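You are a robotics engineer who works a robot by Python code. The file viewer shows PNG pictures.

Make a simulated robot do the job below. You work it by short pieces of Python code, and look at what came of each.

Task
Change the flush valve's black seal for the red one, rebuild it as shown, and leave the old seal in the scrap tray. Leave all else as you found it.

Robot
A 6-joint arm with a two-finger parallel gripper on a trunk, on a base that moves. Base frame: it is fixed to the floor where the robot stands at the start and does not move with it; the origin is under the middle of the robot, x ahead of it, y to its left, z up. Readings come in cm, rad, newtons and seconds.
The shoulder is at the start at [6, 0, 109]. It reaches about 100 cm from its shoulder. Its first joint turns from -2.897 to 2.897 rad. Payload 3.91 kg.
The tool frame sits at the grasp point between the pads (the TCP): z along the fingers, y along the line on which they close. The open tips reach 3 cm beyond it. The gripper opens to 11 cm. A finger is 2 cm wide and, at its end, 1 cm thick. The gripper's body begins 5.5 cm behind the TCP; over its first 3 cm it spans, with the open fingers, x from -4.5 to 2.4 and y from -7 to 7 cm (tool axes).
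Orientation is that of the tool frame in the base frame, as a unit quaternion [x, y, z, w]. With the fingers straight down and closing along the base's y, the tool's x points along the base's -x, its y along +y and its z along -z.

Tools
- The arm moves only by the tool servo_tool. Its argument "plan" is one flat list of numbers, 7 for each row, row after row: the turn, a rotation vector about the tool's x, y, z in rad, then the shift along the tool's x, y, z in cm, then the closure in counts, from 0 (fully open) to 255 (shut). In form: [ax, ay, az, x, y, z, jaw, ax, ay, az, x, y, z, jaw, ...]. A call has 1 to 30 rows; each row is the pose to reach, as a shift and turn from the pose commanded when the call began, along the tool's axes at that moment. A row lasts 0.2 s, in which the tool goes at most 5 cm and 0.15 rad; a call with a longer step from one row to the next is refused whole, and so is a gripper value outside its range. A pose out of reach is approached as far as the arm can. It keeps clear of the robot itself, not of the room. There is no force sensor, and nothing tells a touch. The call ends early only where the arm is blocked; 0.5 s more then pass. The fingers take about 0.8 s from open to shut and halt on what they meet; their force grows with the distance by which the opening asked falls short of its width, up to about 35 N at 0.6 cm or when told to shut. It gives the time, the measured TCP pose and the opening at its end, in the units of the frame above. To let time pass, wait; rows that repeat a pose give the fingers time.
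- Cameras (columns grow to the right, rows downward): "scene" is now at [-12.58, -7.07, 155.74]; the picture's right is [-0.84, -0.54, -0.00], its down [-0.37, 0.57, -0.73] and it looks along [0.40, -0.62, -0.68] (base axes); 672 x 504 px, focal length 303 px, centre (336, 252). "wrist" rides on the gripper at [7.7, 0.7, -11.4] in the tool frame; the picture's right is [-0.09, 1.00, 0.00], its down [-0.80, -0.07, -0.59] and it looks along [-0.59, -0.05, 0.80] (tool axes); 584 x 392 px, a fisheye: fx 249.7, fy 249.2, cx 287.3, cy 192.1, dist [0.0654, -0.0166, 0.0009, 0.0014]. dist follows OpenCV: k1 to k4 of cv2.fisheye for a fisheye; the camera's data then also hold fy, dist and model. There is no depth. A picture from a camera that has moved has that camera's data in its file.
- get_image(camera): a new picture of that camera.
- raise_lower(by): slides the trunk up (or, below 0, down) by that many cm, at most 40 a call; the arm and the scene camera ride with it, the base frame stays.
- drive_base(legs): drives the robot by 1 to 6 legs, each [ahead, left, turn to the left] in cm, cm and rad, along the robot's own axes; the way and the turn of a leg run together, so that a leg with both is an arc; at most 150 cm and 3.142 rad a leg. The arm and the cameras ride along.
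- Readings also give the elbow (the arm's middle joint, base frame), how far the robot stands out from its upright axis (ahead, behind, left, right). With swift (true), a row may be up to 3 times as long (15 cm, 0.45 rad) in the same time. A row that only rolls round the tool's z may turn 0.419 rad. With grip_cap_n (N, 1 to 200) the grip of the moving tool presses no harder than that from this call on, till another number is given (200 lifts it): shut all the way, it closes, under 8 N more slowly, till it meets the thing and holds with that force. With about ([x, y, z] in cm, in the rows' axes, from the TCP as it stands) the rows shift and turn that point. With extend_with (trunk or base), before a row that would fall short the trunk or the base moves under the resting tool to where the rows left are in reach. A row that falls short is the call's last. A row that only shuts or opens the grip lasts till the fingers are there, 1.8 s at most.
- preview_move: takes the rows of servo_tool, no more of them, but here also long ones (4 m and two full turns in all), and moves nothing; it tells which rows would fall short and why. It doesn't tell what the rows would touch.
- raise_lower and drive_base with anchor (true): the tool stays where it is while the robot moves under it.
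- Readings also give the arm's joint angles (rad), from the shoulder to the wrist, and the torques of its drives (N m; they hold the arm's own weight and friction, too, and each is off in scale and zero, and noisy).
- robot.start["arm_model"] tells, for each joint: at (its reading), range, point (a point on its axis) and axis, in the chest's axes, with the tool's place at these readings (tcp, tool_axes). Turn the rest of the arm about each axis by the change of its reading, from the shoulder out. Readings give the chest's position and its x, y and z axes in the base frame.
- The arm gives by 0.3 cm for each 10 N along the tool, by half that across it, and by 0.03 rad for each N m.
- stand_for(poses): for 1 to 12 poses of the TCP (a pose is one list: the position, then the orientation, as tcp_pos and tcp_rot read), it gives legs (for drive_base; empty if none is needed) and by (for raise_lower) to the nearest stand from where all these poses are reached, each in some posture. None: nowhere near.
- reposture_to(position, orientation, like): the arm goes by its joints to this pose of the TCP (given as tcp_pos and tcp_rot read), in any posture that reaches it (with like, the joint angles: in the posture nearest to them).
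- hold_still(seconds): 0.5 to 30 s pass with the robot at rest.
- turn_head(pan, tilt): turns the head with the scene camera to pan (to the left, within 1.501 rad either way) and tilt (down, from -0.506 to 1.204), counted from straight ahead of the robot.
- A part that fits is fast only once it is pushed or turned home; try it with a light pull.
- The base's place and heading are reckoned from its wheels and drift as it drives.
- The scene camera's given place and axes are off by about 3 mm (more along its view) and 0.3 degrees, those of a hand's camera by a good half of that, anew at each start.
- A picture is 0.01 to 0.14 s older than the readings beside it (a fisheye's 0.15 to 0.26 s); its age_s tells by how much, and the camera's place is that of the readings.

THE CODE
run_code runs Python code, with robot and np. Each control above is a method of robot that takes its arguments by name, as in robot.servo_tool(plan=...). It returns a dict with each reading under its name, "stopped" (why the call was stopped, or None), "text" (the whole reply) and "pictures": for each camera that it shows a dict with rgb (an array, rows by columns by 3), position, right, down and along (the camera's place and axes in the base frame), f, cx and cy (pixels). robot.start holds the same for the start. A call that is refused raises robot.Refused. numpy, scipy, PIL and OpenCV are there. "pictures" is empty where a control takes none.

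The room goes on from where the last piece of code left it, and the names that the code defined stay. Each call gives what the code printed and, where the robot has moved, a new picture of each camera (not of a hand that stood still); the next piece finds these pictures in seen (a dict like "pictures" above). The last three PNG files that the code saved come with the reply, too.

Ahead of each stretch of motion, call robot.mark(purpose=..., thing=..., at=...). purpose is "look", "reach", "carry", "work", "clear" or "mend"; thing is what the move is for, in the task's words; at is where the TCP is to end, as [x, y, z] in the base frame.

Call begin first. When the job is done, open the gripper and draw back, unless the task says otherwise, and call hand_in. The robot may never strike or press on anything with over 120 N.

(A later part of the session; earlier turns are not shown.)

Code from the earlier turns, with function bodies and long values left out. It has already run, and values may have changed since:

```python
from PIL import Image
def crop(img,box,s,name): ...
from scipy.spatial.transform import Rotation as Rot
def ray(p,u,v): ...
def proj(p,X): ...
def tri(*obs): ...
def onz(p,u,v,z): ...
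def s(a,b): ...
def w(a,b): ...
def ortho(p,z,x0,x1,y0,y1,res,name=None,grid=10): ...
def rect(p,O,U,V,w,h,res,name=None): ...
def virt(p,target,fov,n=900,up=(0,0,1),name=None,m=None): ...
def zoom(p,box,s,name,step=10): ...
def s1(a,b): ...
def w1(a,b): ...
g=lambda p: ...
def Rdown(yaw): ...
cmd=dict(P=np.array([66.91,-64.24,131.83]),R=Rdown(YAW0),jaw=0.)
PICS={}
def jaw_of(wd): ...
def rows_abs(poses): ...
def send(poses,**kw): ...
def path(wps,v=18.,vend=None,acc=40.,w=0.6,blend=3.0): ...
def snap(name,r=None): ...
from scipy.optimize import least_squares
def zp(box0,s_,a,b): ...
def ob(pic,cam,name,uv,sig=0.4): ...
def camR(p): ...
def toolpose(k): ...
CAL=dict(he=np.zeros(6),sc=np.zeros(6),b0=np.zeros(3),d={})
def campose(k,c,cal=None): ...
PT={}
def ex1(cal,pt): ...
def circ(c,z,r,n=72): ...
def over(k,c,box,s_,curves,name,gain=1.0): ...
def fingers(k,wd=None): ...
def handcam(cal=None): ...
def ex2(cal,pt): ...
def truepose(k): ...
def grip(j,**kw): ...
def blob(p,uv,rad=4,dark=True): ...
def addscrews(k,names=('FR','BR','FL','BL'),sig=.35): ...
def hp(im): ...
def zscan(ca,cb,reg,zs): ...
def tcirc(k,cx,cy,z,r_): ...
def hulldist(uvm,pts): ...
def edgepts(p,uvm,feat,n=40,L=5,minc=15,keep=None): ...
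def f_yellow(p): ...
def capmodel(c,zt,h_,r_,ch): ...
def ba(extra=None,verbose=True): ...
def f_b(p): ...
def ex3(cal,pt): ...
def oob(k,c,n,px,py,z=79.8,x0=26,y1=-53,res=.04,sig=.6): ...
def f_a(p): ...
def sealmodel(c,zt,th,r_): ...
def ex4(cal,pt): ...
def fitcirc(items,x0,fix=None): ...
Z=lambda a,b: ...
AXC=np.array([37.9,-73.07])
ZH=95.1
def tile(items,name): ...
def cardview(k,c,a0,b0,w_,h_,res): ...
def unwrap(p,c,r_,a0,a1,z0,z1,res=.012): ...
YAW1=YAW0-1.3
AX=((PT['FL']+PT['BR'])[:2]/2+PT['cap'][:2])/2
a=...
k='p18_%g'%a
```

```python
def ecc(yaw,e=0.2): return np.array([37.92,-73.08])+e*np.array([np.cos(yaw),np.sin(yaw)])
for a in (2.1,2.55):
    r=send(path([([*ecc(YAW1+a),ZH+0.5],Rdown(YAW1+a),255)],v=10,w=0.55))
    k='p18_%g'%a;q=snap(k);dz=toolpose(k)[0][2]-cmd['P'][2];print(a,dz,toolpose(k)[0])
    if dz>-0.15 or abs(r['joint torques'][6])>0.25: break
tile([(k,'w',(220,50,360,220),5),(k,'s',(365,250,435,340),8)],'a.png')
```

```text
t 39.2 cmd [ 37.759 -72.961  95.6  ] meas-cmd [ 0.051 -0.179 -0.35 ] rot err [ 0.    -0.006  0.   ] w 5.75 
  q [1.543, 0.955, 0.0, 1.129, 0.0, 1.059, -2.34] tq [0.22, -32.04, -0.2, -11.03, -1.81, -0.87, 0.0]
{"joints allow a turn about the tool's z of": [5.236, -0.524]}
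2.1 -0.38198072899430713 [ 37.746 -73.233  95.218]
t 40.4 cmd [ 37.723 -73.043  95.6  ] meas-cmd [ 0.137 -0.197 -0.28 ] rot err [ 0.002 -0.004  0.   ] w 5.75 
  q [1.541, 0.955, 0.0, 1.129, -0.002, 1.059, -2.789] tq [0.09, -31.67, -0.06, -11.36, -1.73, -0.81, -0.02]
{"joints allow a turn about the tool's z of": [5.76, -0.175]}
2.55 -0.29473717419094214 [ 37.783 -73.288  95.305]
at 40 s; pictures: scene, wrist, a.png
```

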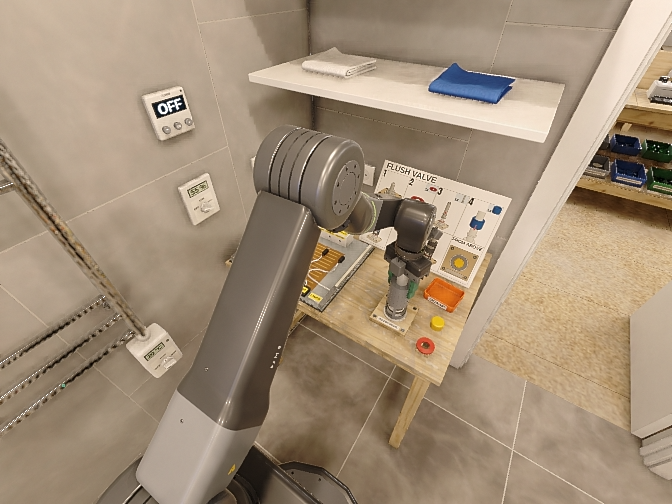

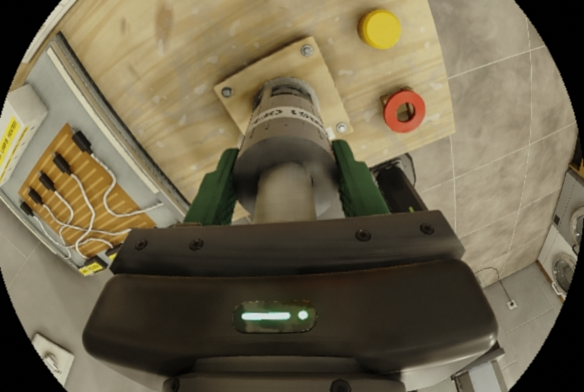

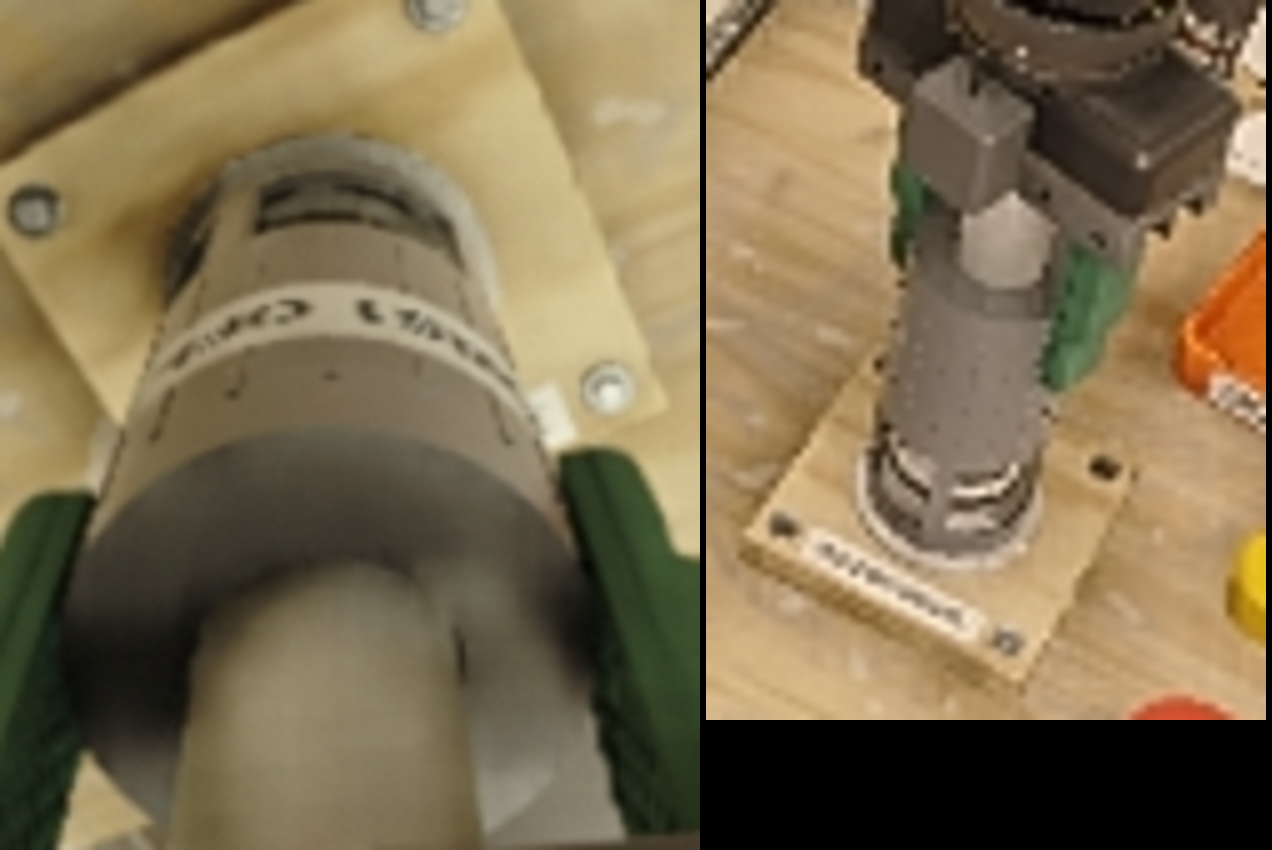

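```python
def planar_align(k,ref,z=None,reg=None,mask_fn=None):
    pass
def pnp(k,names=('FR','BR','FL','BL')):
    p=campose(k,'w');P,R=toolpose(k);out={}
    for n in names:
        uv0=proj(p,PT[n])[0]
        if uv0[1]>135 and 235<uv0[0]<345: continue
        rad=int(round(0.55*250/np.linalg.norm(PT[n]-p['position'])));out[n]=blob(p,uv0,rad)
    return out
for k in ['p15','p16','p17','p18_1.25','p18_1.65','p18_2.1','p18_2.55']:
    o=pnp(k);p=campose(k,'w');ns=list(o)
    sc=[]
    for i in range(len(ns)):
        for j in range(i):
            a=onz(p,*o[ns[i]],PT['FR'][2]);b=onz(p,*o[ns[j]],PT['FR'][2]);sc.append(np.linalg.norm(PT[ns[i]]-PT[ns[j]])/np.linalg.norm(a-b))
    H=p['position'][2]-PT['FR'][2]
    print(k,ns,'z read',toolpose(k)[0][2].round(2),'z by screws',(toolpose(k)[0][2]+H*(np.array(sc)-1)).round(2),PICS[k]['r']['joint torques'][1])
ref=g(PICS['p10']['s'])
ims=[over(k,'s',(378,288,414,325),9,[],None) for k in ['p14','p16','p17','p18_1.65','p18_2.55']]
Image.fromarray(np.hstack(ims)).save('a.png')
```

```text
p15 ['FR', 'FL'] z read 95.14 z by screws [95.11] -25.63
p16 ['FR', 'BR', 'FL'] z read 95.18 z by screws [95.08 95.24 95.07] -28.06
p17 ['FR', 'BR', 'FL'] z read 95.12 z by screws [95.15 95.22 95.02] -31.21
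p18_1.25 ['FR', 'BR'] z read 95.16 z by screws [95.1] -31.66
p18_1.65 ['FR', 'BR', 'BL'] z read 95.23 z by screws [95.25 95.39 95.14] -32.11
p18_2.1 ['FR', 'BR', 'BL'] z read 95.22 z by screws [95.21 95.32 95.3 ] -32.04
p18_2.55 ['FR', 'BR', 'BL'] z read 95.31 z by screws [95.25 95.41 95.45] -31.67
at 40 s; pictures: a.png
```

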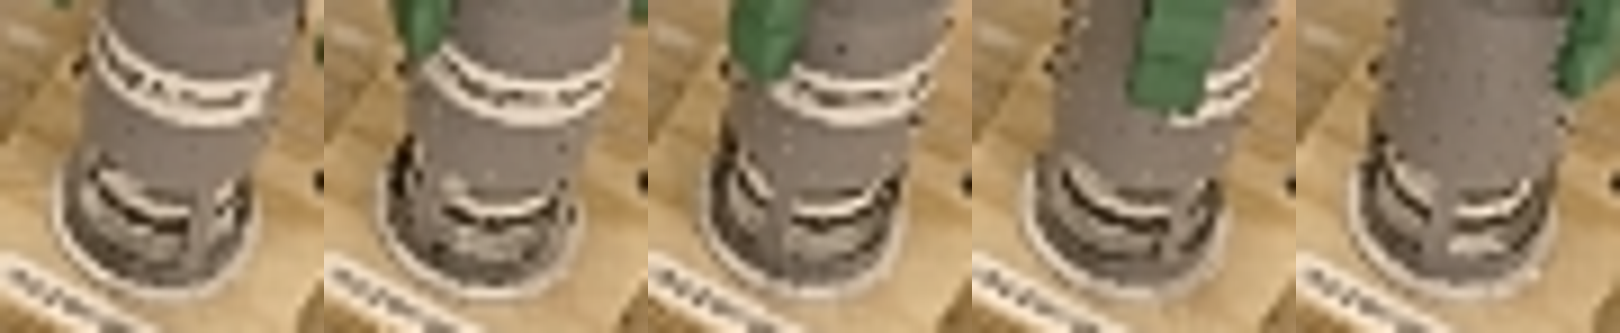

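```python
def roll(dyaw,step=0.33,jaw=None):
    n=int(np.ceil(abs(dyaw)/step*1.35));t=np.arange(1,n+1)/n;sm=t-np.sin(2*np.pi*t)/(2*np.pi)*0.35
    return [(cmd['P'],Rot.from_rotvec([0,0,dyaw*x]).as_matrix()@cmd['R'],cmd['jaw'] if jaw is None else jaw) for x in sm]
def yaw(): return float(np.arctan2(cmd['R'][1,0],cmd['R'][0,0]))
AXC=np.array([37.9,-73.08]);ZH2=95.25
robot.mark(purpose="work",thing="grey housing",at=[*AXC,ZH2])
r=send([(np.r_[AXC,ZH2],cmd['R'],255),(np.r_[AXC,ZH2],cmd['R'],jaw_of(7.2))])
r=send(roll(-3.1))
q=snap('p19')
r=grip(255)
q=snap('p20');YAW2=yaw();print(YAW2)
r=send(path([([*AXC,ZH2+0.45],Rdown(YAW2+0.8),255)],v=10,w=0.65))
k='p21';q=snap(k);dz=toolpose(k)[0][2]-cmd['P'][2];print(dz,toolpose(k)[0])
tile([('p20','w',(220,50,360,220),3.5),(k,'w',(220,50,360,220),3.5),(k,'s',(365,250,435,340),7)],'a.png')
```

```text
t 41.3 cmd [ 37.9  -73.08  95.25] meas-cmd [ 0.02 -0.23  0.01] rot err [ 0.002 -0.004  0.002] w 7.22 
  q [1.539, 0.953, 0.0, 1.131, -0.002, 1.059, -2.791] tq [-0.02, -25.03, -0.04, -7.41, -0.8, 0.09, 0.06]
{"joints allow a turn about the tool's z of": [5.76, -0.175]}
t 44.4 cmd [ 37.9  -73.08  95.25] meas-cmd [ 0.06 -0.3   0.01] rot err [ 0.002 -0.006  0.003] w 7.22 
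  q [1.539, 0.955, 0.0, 1.131, 0.0, 1.059, 0.309] tq [-0.27, -25.88, 0.44, -6.76, -0.81, 0.03, 0.01]
{"joints allow a turn about the tool's z of": [2.618, -3.316]}
t 45.5 cmd [ 37.9  -73.08  95.25] meas-cmd [-0.04 -0.26  0.14] rot err [-0.    -0.004  0.001] w 5.77 
  q [1.541, 0.953, 0.0, 1.131, 0.002, 1.059, 0.307] tq [-0.98, -23.89, -0.01, -7.69, -0.62, -0.31, 0.02]
{"joints allow a turn about the tool's z of": [2.618, -3.316]}
-0.14499999999999988
t 47.2 cmd [ 37.9  -73.08  95.7 ] meas-cmd [-0.02 -0.26 -0.27] rot err [ 0.001 -0.002 -0.003] w 5.77 
  q [1.539, 0.949, 0.0, 1.136, -0.002, 1.058, -0.485] tq [-1.06, -30.62, 0.01, -10.47, -1.43, 0.09, 0.05]
{"joints allow a turn about the tool's z of": [3.491, -2.443]}
-0.27566121345562067 [ 37.862 -73.281  95.424]
at 47 s; pictures: scene, wrist, a.png
```

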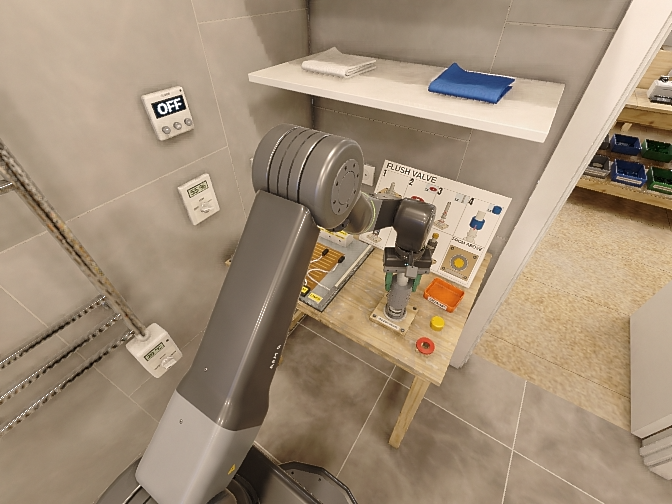

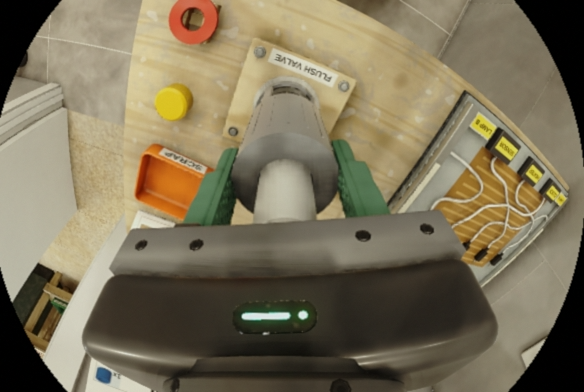

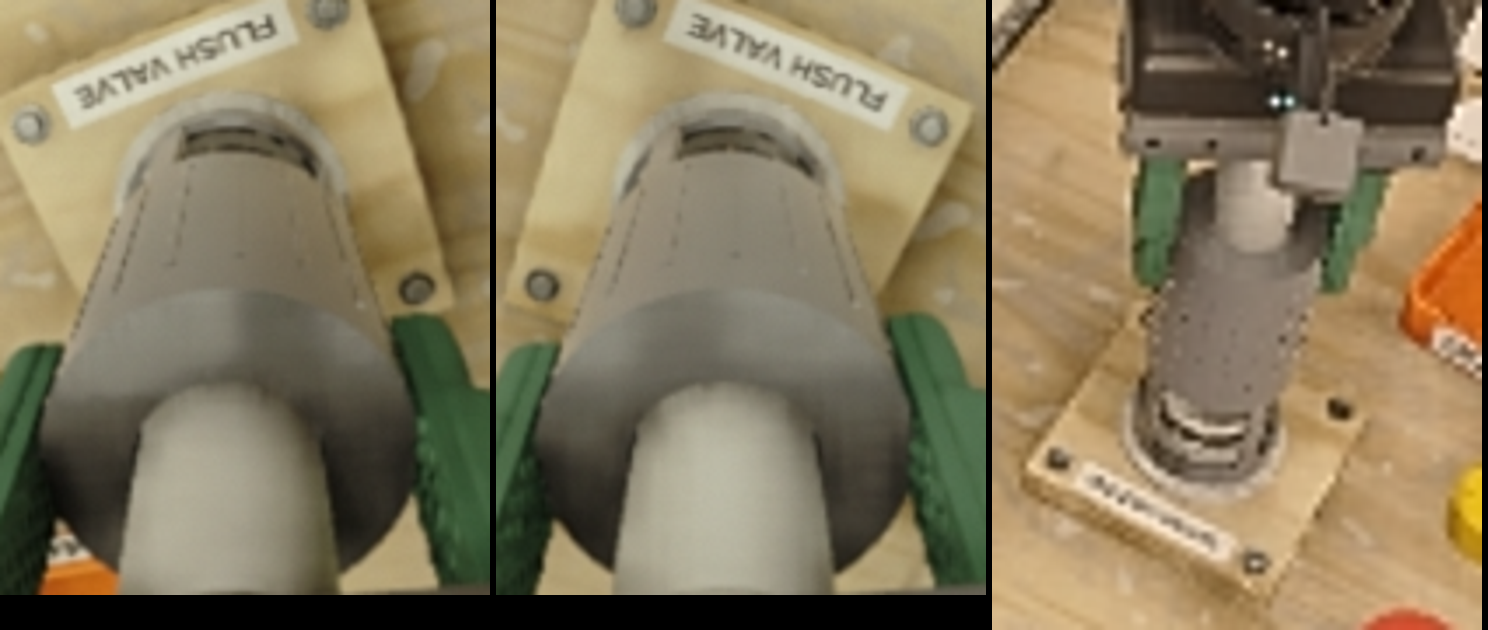

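```python
for a in (1.6,2.35,3.1):
    r=send(path([([*AXC,ZH2+0.5+0.04*a],Rdown(YAW2+a),255)],v=10,w=0.68))
    k='p22_%g'%a;q=snap(k);dz=toolpose(k)[0][2]-cmd['P'][2];print(a,2.55+a,dz,toolpose(k)[0])
    if (dz>-0.15 and r['joint torques'][1]>-28) or abs(r['joint torques'][6])>0.25: break
tile([(k,'w',(220,50,360,220),5),(k,'s',(365,250,435,340),8)],'a.png')
```

```text
t 49.0 cmd [ 37.9   -73.08   95.814] meas-cmd [ 0.11  -0.08  -0.354] rot err [ 0.003 -0.     0.003] w 5.77 
  q [1.539, 0.946, 0.0, 1.14, -0.005, 1.054, -1.286] tq [0.32, -33.11, 0.17, -10.22, -1.71, 0.47, -0.02]
{"joints allow a turn about the tool's z of": [4.189, -1.571]}
1.6 4.15 -0.3537319911278587 [ 37.911 -73.223  95.46 ]
t 50.6 cmd [ 37.9   -73.08   95.844] meas-cmd [-0.03  -0.21  -0.264] rot err [ 0.003  0.001 -0.004] w 5.77 
  q [1.539, 0.944, 0.0, 1.141, -0.005, 1.051, -2.033] tq [0.16, -31.62, 0.14, -9.4, -1.59, 0.26, 0.0]
{"joints allow a turn about the tool's z of": [5.061, -0.873]}
2.35 4.9 -0.2744601463720926 [ 37.889 -73.276  95.57 ]
t 52.3 cmd [ 37.9   -73.08   95.874] meas-cmd [ 0.14  -0.15  -0.214] rot err [0. 0. 0.] w 5.77 
  q [1.539, 0.946, 0.0, 1.138, -0.002, 1.056, -2.787] tq [-1.02, -30.98, -0.09, -11.05, -1.38, -0.3, -0.1]
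{"joints allow a turn about the tool's z of": [5.76, -0.175]}
3.1 5.65 -0.2513489328596705 [ 37.967 -73.32   95.623]
at 52 s; pictures: scene, wrist, a.png
```

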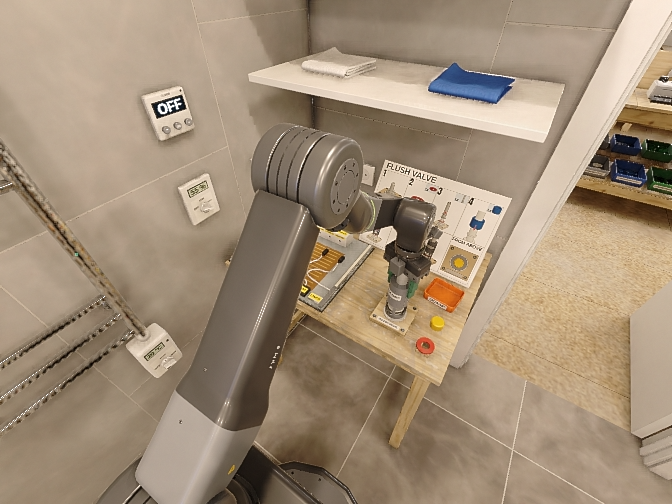

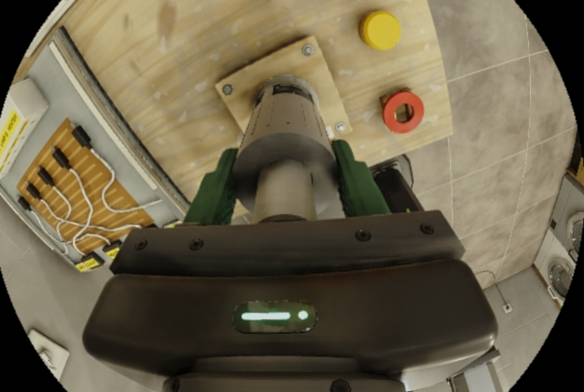

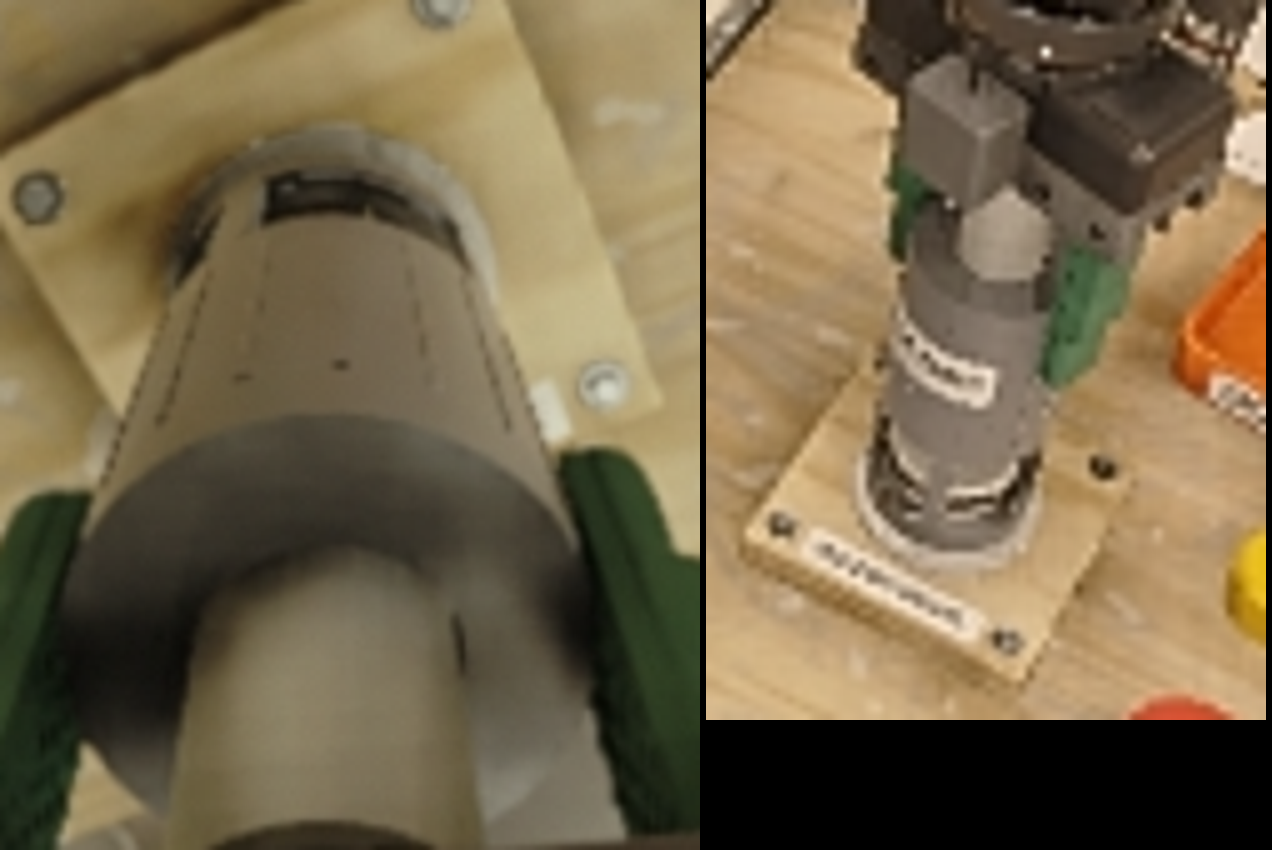

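```python
def rows_abs(poses):
    out=[];prev=np.zeros(3)
    for P,R,j in poses:
        rv=Rot.from_matrix(cmd['R'].T@R).as_rotvec();n=np.linalg.norm(rv)
        if n>1e-6:
            alt=rv*(1-2*np.pi/n)
            if np.linalg.norm(alt-prev)<np.linalg.norm(rv-prev): rv=alt
        prev=rv
        out+=list(np.round(rv,6))+list(np.round(cmd['R'].T@(np.array(P)-cmd['P']),5))+[float(j)]
    return [float(x) for x in out]
ZH3=95.55
robot.mark(purpose="work",thing="grey housing",at=[*AXC,ZH3])
r=send([(np.r_[AXC,ZH3],cmd['R'],255),(np.r_[AXC,ZH3],cmd['R'],jaw_of(7.2))])
r=send(roll(-3.9,0.4))
q=snap('p23')
r=grip(255)
q=snap('p24');YAW3=yaw();print(YAW3,toolpose('p24')[0])
for a in (0.8,1.55,2.3,3.1,3.9):
    r=send(path([([*AXC,ZH3+0.45+0.07*a],Rdown(YAW3+a),255)],v=10,w=0.7))
    k='p25_%g'%a;q=snap(k);dz=toolpose(k)[0][2]-cmd['P'][2];print(a,5.65+a,dz,toolpose(k)[0])
    if (r['joint torques'][1]>-28) or abs(r['joint torques'][6])>0.25: break
tile([(k,'w',(220,50,360,220),5),(k,'s',(365,250,435,340),8)],'a.png')
```

```text
t 53.1 cmd [ 37.9  -73.08  95.55] meas-cmd [-0.05 -0.23  0.22] rot err [0. 0. 0.] w 7.18 
  q [1.539, 0.948, 0.0, 1.131, -0.002, 1.059, -2.787] tq [-0.45, -24.86, -0.12, -6.74, -0.79, 0.02, 0.05]
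{"joints allow a turn about the tool's z of": [5.76, -0.175]}
t 56.3 cmd [ 37.9  -73.08  95.55] meas-cmd [ 0.28 -0.33  0.18] rot err [-0.    -0.004 -0.004] w 7.18 
  q [1.539, 0.946, 0.0, 1.136, -0.002, 1.063, 1.115] tq [-0.1, -25.6, 0.2, -6.84, -0.84, 0.13, -0.02]
{"joints allow a turn about the tool's z of": [1.745, -4.014]}
t 57.3 cmd [ 37.9  -73.08  95.55] meas-cmd [ 0.15 -0.28  0.1 ] rot err [-0.001 -0.006 -0.002] w 5.92 
  q [1.539, 0.948, 0.0, 1.134, 0.0, 1.063, 1.114] tq [0.13, -26.19, 0.01, -6.42, -0.93, 0.32, 0.02]
{"joints allow a turn about the tool's z of": [1.745, -4.014]}
-0.9449999999999995 [ 38.032 -73.363  95.606]
t 59.2 cmd [ 37.9   -73.08   96.056] meas-cmd [ 0.16  -0.25   0.064] rot err [0.    0.    0.001] w 5.86 
  q [1.541, 0.939, 0.0, 1.133, 0.002, 1.068, 0.311] tq [-0.95, -24.62, -0.13, -7.09, -0.83, -0.15, 0.01]
{"joints allow a turn about the tool's z of": [2.618, -3.316]}
0.8 6.45 0.05547015190832383 [ 37.978 -73.34   96.111]
at 59 s; pictures: scene, wrist, a.png
```

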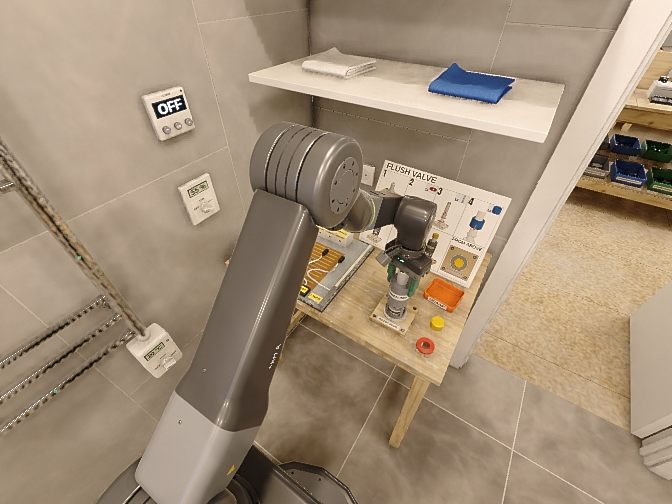

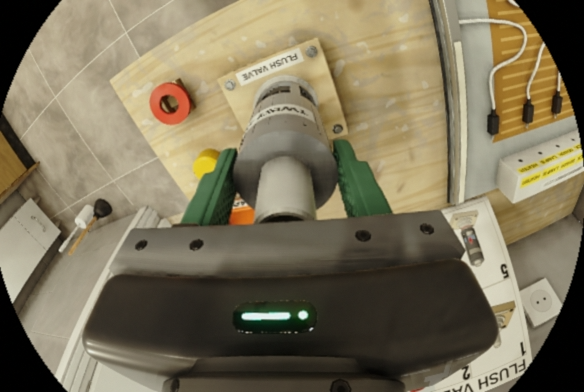

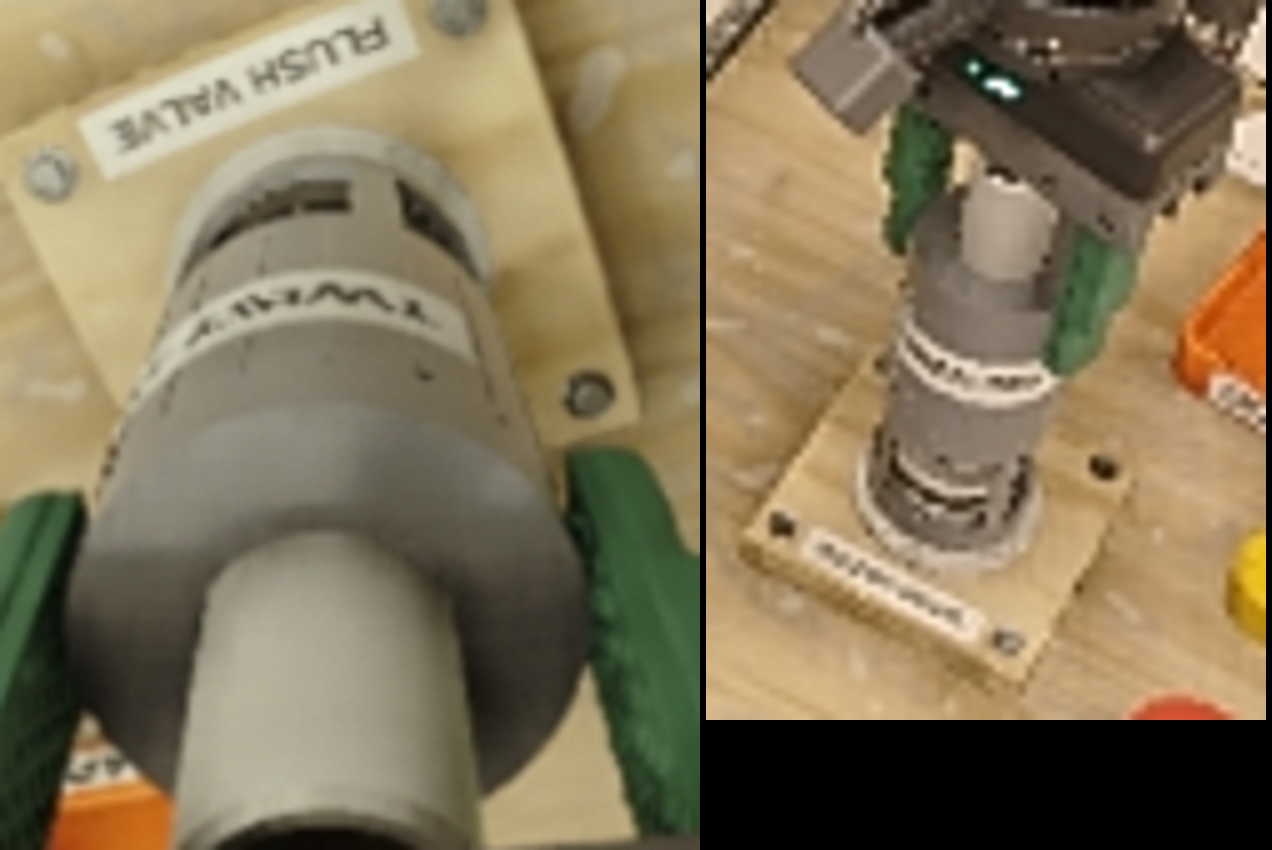

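```python
tile([(k,'w',(220,60,360,230),3.5) for k in ('p23','p24','p25_0.8')],'a.png')
tile([(k,'s',(375,265,420,330),9) for k in ('p14','p23','p24','p25_0.8')],'b.png')
```

```text
at 59 s; pictures: a.png, b.png
```

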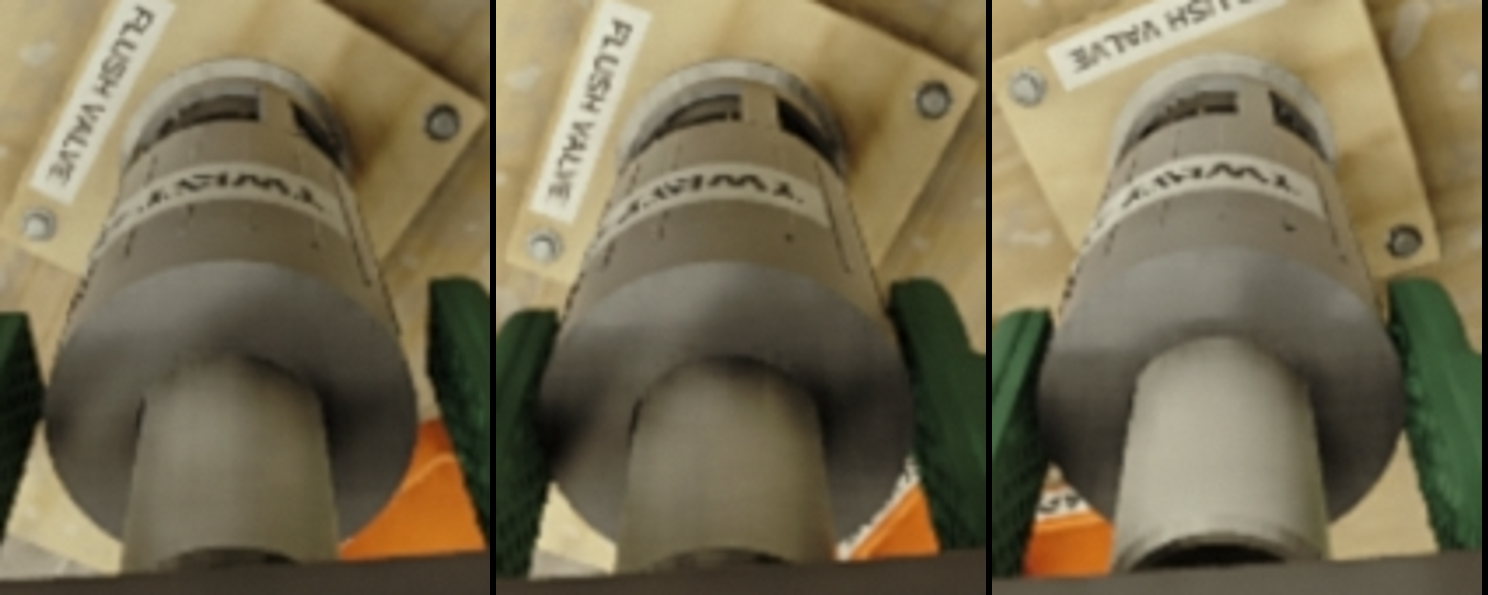

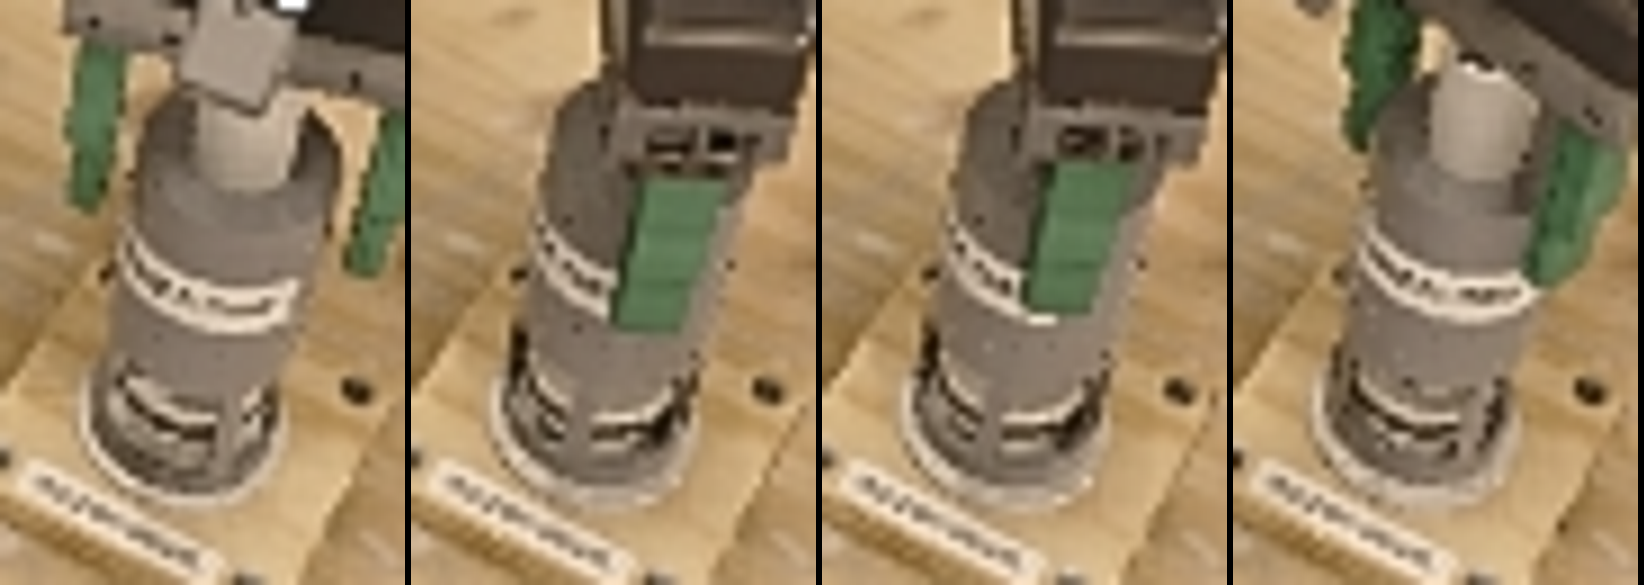

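```python
a=1.55
r=send(path([([*AXC,cmd['P'][2]+0.45],Rdown(YAW3+a),255)],v=10,w=0.65))
k='p25_%g'%a;q=snap(k);dz=toolpose(k)[0][2]-cmd['P'][2];print(a,5.65+a,dz,toolpose(k)[0])
tile([(k,'w',(220,60,360,230),3.5) for k in ('p24','p25_0.8',k)],'a.png')
tile([(k,'s',(375,265,420,330),9) for k in ('p14','p24','p25_0.8',k)],'b.png')
```

```text
t 61.1 cmd [ 37.9   -73.08   96.506] meas-cmd [ 0.14  -0.02   0.224] rot err [-0.003  0.001  0.002] w 5.88 
  q [1.543, 0.932, 0.0, 1.134, 0.002, 1.072, -0.443] tq [-1.4, -24.88, 0.37, -7.58, -1.01, 0.07, 0.04]
{"joints allow a turn about the tool's z of": [3.316, -2.443]}
1.55 7.2 0.09800822695274292 [ 37.884 -73.154  96.604]
at 61 s; pictures: scene, wrist, a.png, b.png
```

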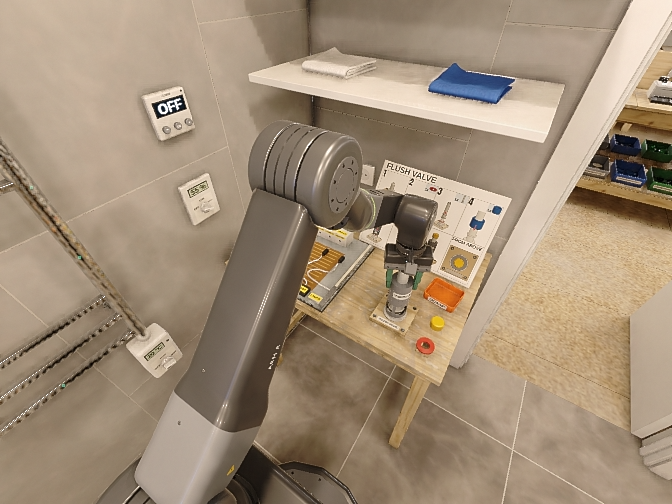

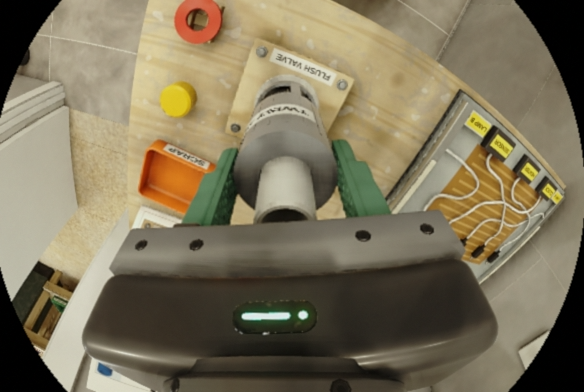

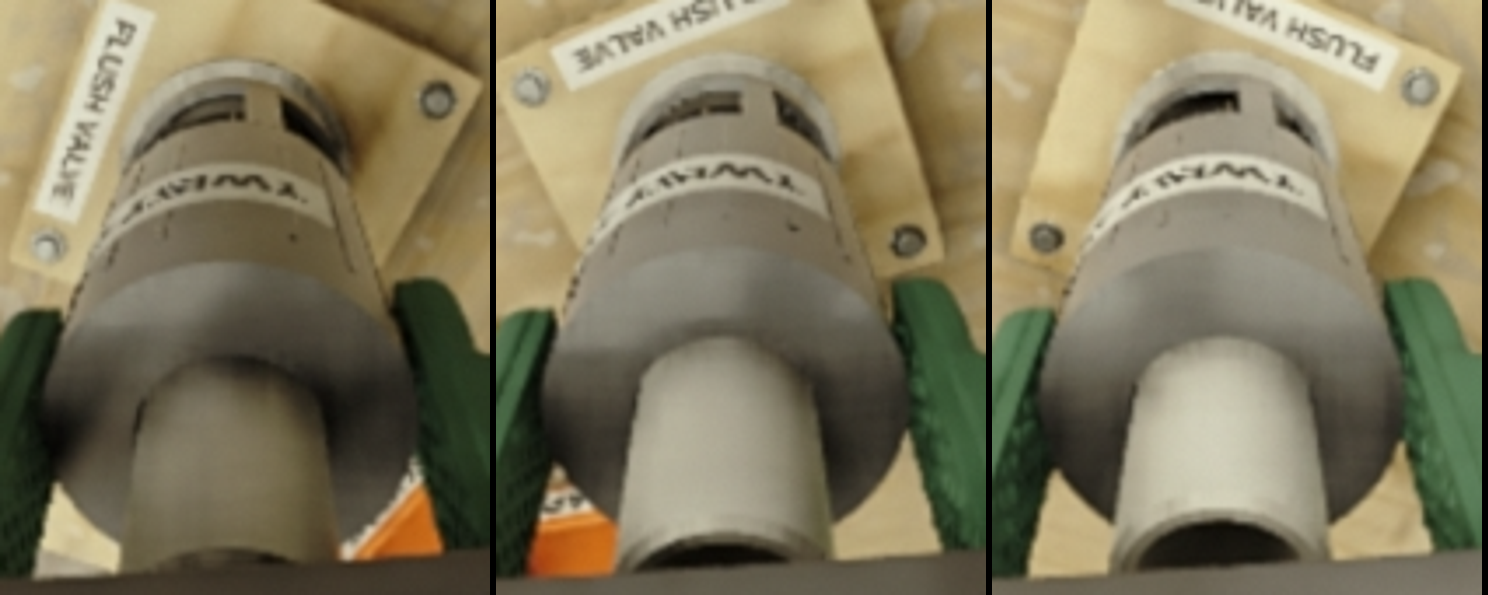

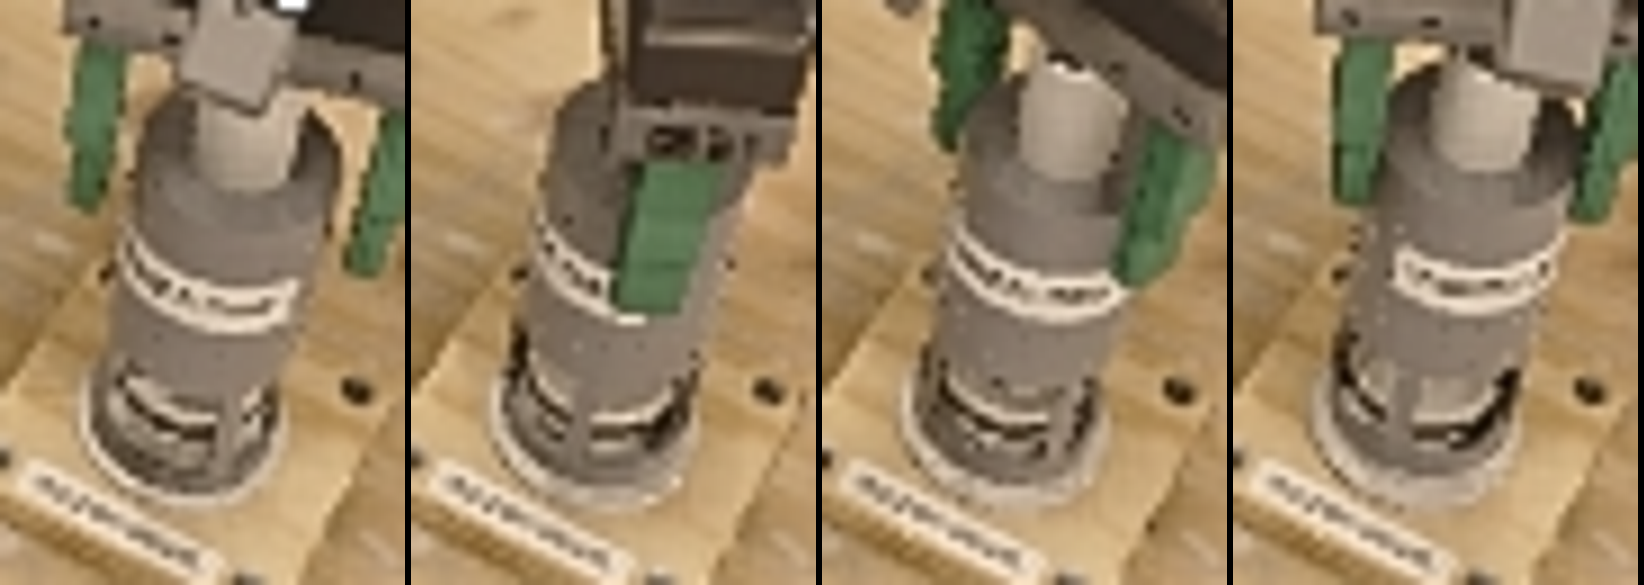

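```python
sh=tri((campose('p2','s'),260+946/3.3-.5,40+305/3.3-.5),(campose('p0','s'),280+121/4-.5,20+372/4-.5));print(sh)
print('far corner',onz(campose('p3','s'),248.5,74,sh[0][2]))
RH=cmd['R'].copy()
robot.mark(purpose="carry",thing="grey housing",at=[*AXC,115])
r=send(path([([*AXC,101.5],RH,255,6),([*AXC,115],RH,255,11)],v=11))
k='p26';q=snap(k)
tile([(k,'w',(220,30,360,230),4.5),(k,'s',(360,200,450,340),6.5)],'a.png')
```

```text
(array([ 25.831, -58.491, 134.731]), [0.15, 0.15])
far corner [  35.141 -129.37   134.731]
t 63.9 cmd [ 37.9  -73.08 115.  ] meas-cmd [ 0.08 -0.06  0.14] rot err [-0.001 -0.003 -0.002] w 5.88 
  q [1.541, 0.747, 0.0, 0.915, 0.0, 1.477, -0.442] tq [-0.39, -23.9, 0.1, -8.88, -1.02, 0.02, 0.03]
{"joints allow a turn about the tool's z of": [3.316, -2.443]}
at 64 s; pictures: scene, wrist, a.png
```

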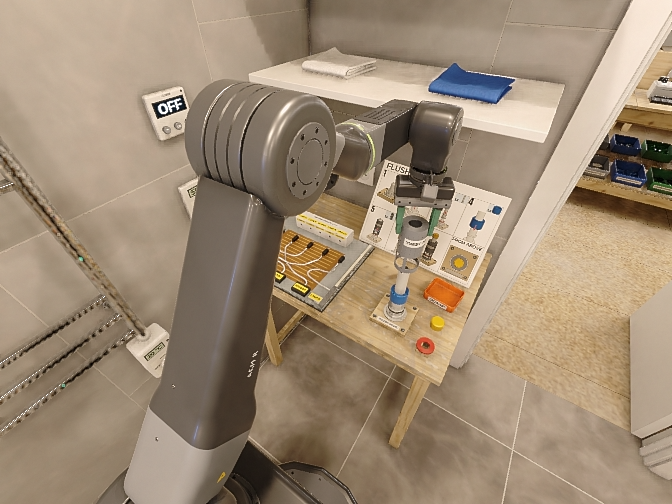

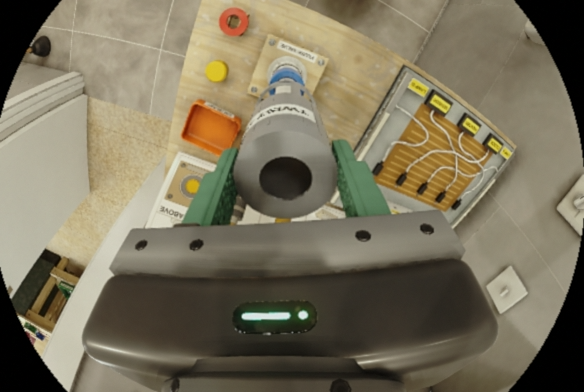

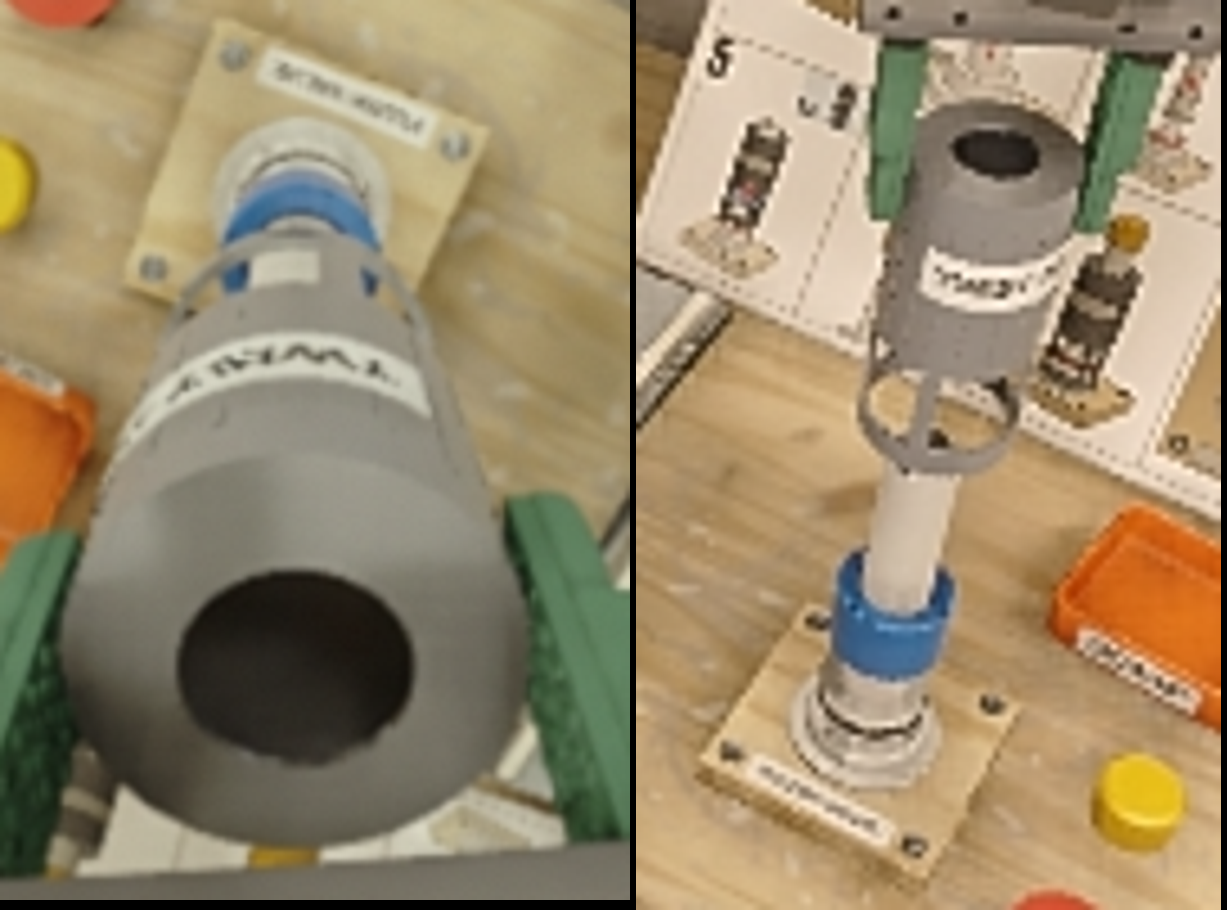

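```python
def handfit(pts,x0,fix):
    h=handcam()
    def res(x): return np.r_[hulldist(proj(h,circ(x[:2],x[2],x[3],120)),np.array(pts)),(x-x0)/fix]
    s_=least_squares(res,x0);return s_.x,np.abs(s_.fun).max().round(2)
Z=lambda a,b:zp((220,30),4.5,a,b)
print('top',handfit([Z(298,450),Z(62,640),Z(531,640),Z(300,846),Z(130,780),Z(470,780),Z(140,505),Z(455,500)],np.r_[0,0,.5,2.966],np.r_[10,10,10,.01]))
print('hole',handfit([Z(298,570),Z(177,670),Z(414,665),Z(300,767)],np.r_[0,0,.5,1.5],np.r_[10,10,.1,10]))
cv=[tcirc('p26',0.05,0,.5,2.96),tcirc('p26',0.05,0,13.25,2.96),circ(AX,99.9,1.4),circ(AX,91.5,2.25),circ(AX,88,2.25),circ(AX,85,2.3)]
over('p26','s',(375,205,440,330),8,cv,'a.png');over('p26','w',(230,45,345,225),5.5,cv,'b.png');
```

```text
top (array([-0.134,  0.02 ,  0.459,  2.966]), np.float64(0.6))
hole (array([-0.228, -0.023,  0.5  ,  1.507]), np.float64(0.03))
at 64 s; pictures: a.png, b.png
```

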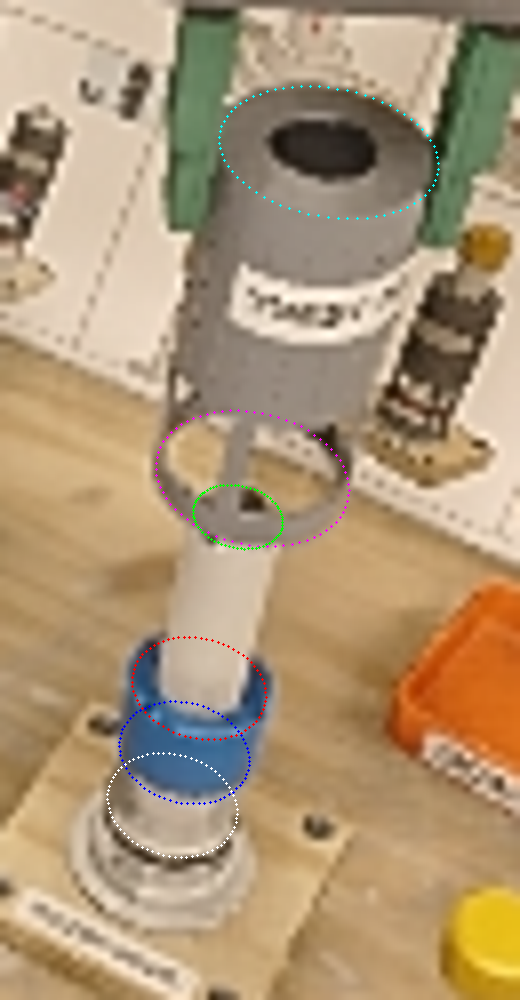

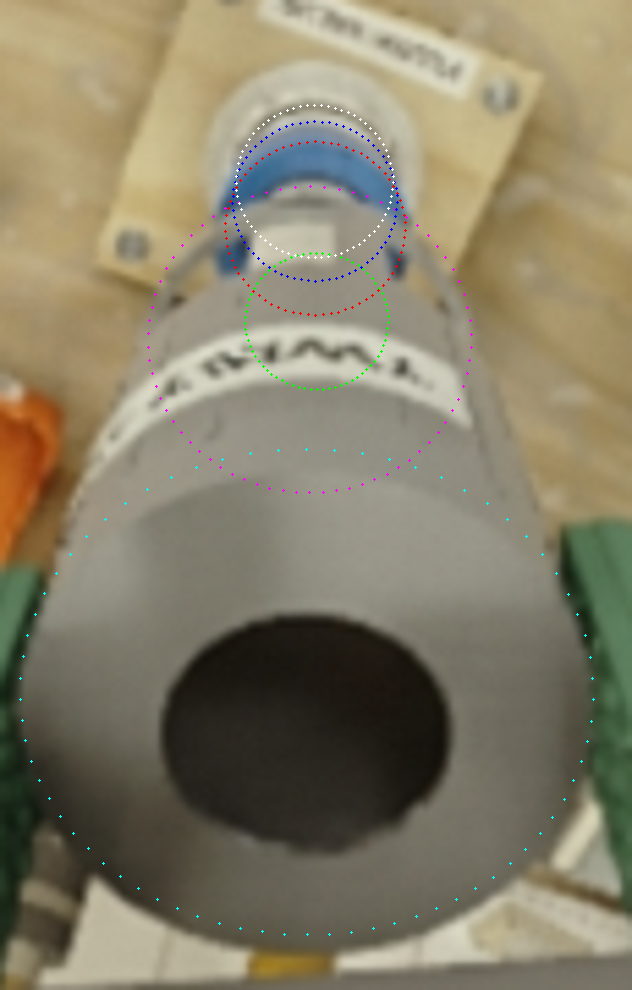

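```python
HP=np.array([45.3,-85.0])
robot.mark(purpose="carry",thing="grey housing",at=[*HP,93.1])
r=send(path([([*HP,115],RH,255),([*HP,95.5],RH,255,16),([*HP,93.2],RH,255,3.5)],v=14,blend=[4,0]))
k='p27';q=snap(k);print(toolpose(k)[0])
tile([(k,'w',(200,20,380,230),4),(k,'s',(320,230,450,350),6.5)],'a.png')
```

```text
t 67.7 cmd [ 45.3 -85.   93.2] meas-cmd [ 0.02 -0.34  0.26] rot err [-0.002 -0.001 -0.002] w 5.88 
  q [1.309, 0.89, 0.0, 1.34, -0.002, 0.908, -0.208] tq [-0.54, -20.57, 0.03, -5.18, -0.3, 0.28, -0.02]
{"joints allow a turn about the tool's z of": [3.142, -2.793]}
[ 45.221 -85.295  93.406]
at 68 s; pictures: scene, wrist, a.png
```

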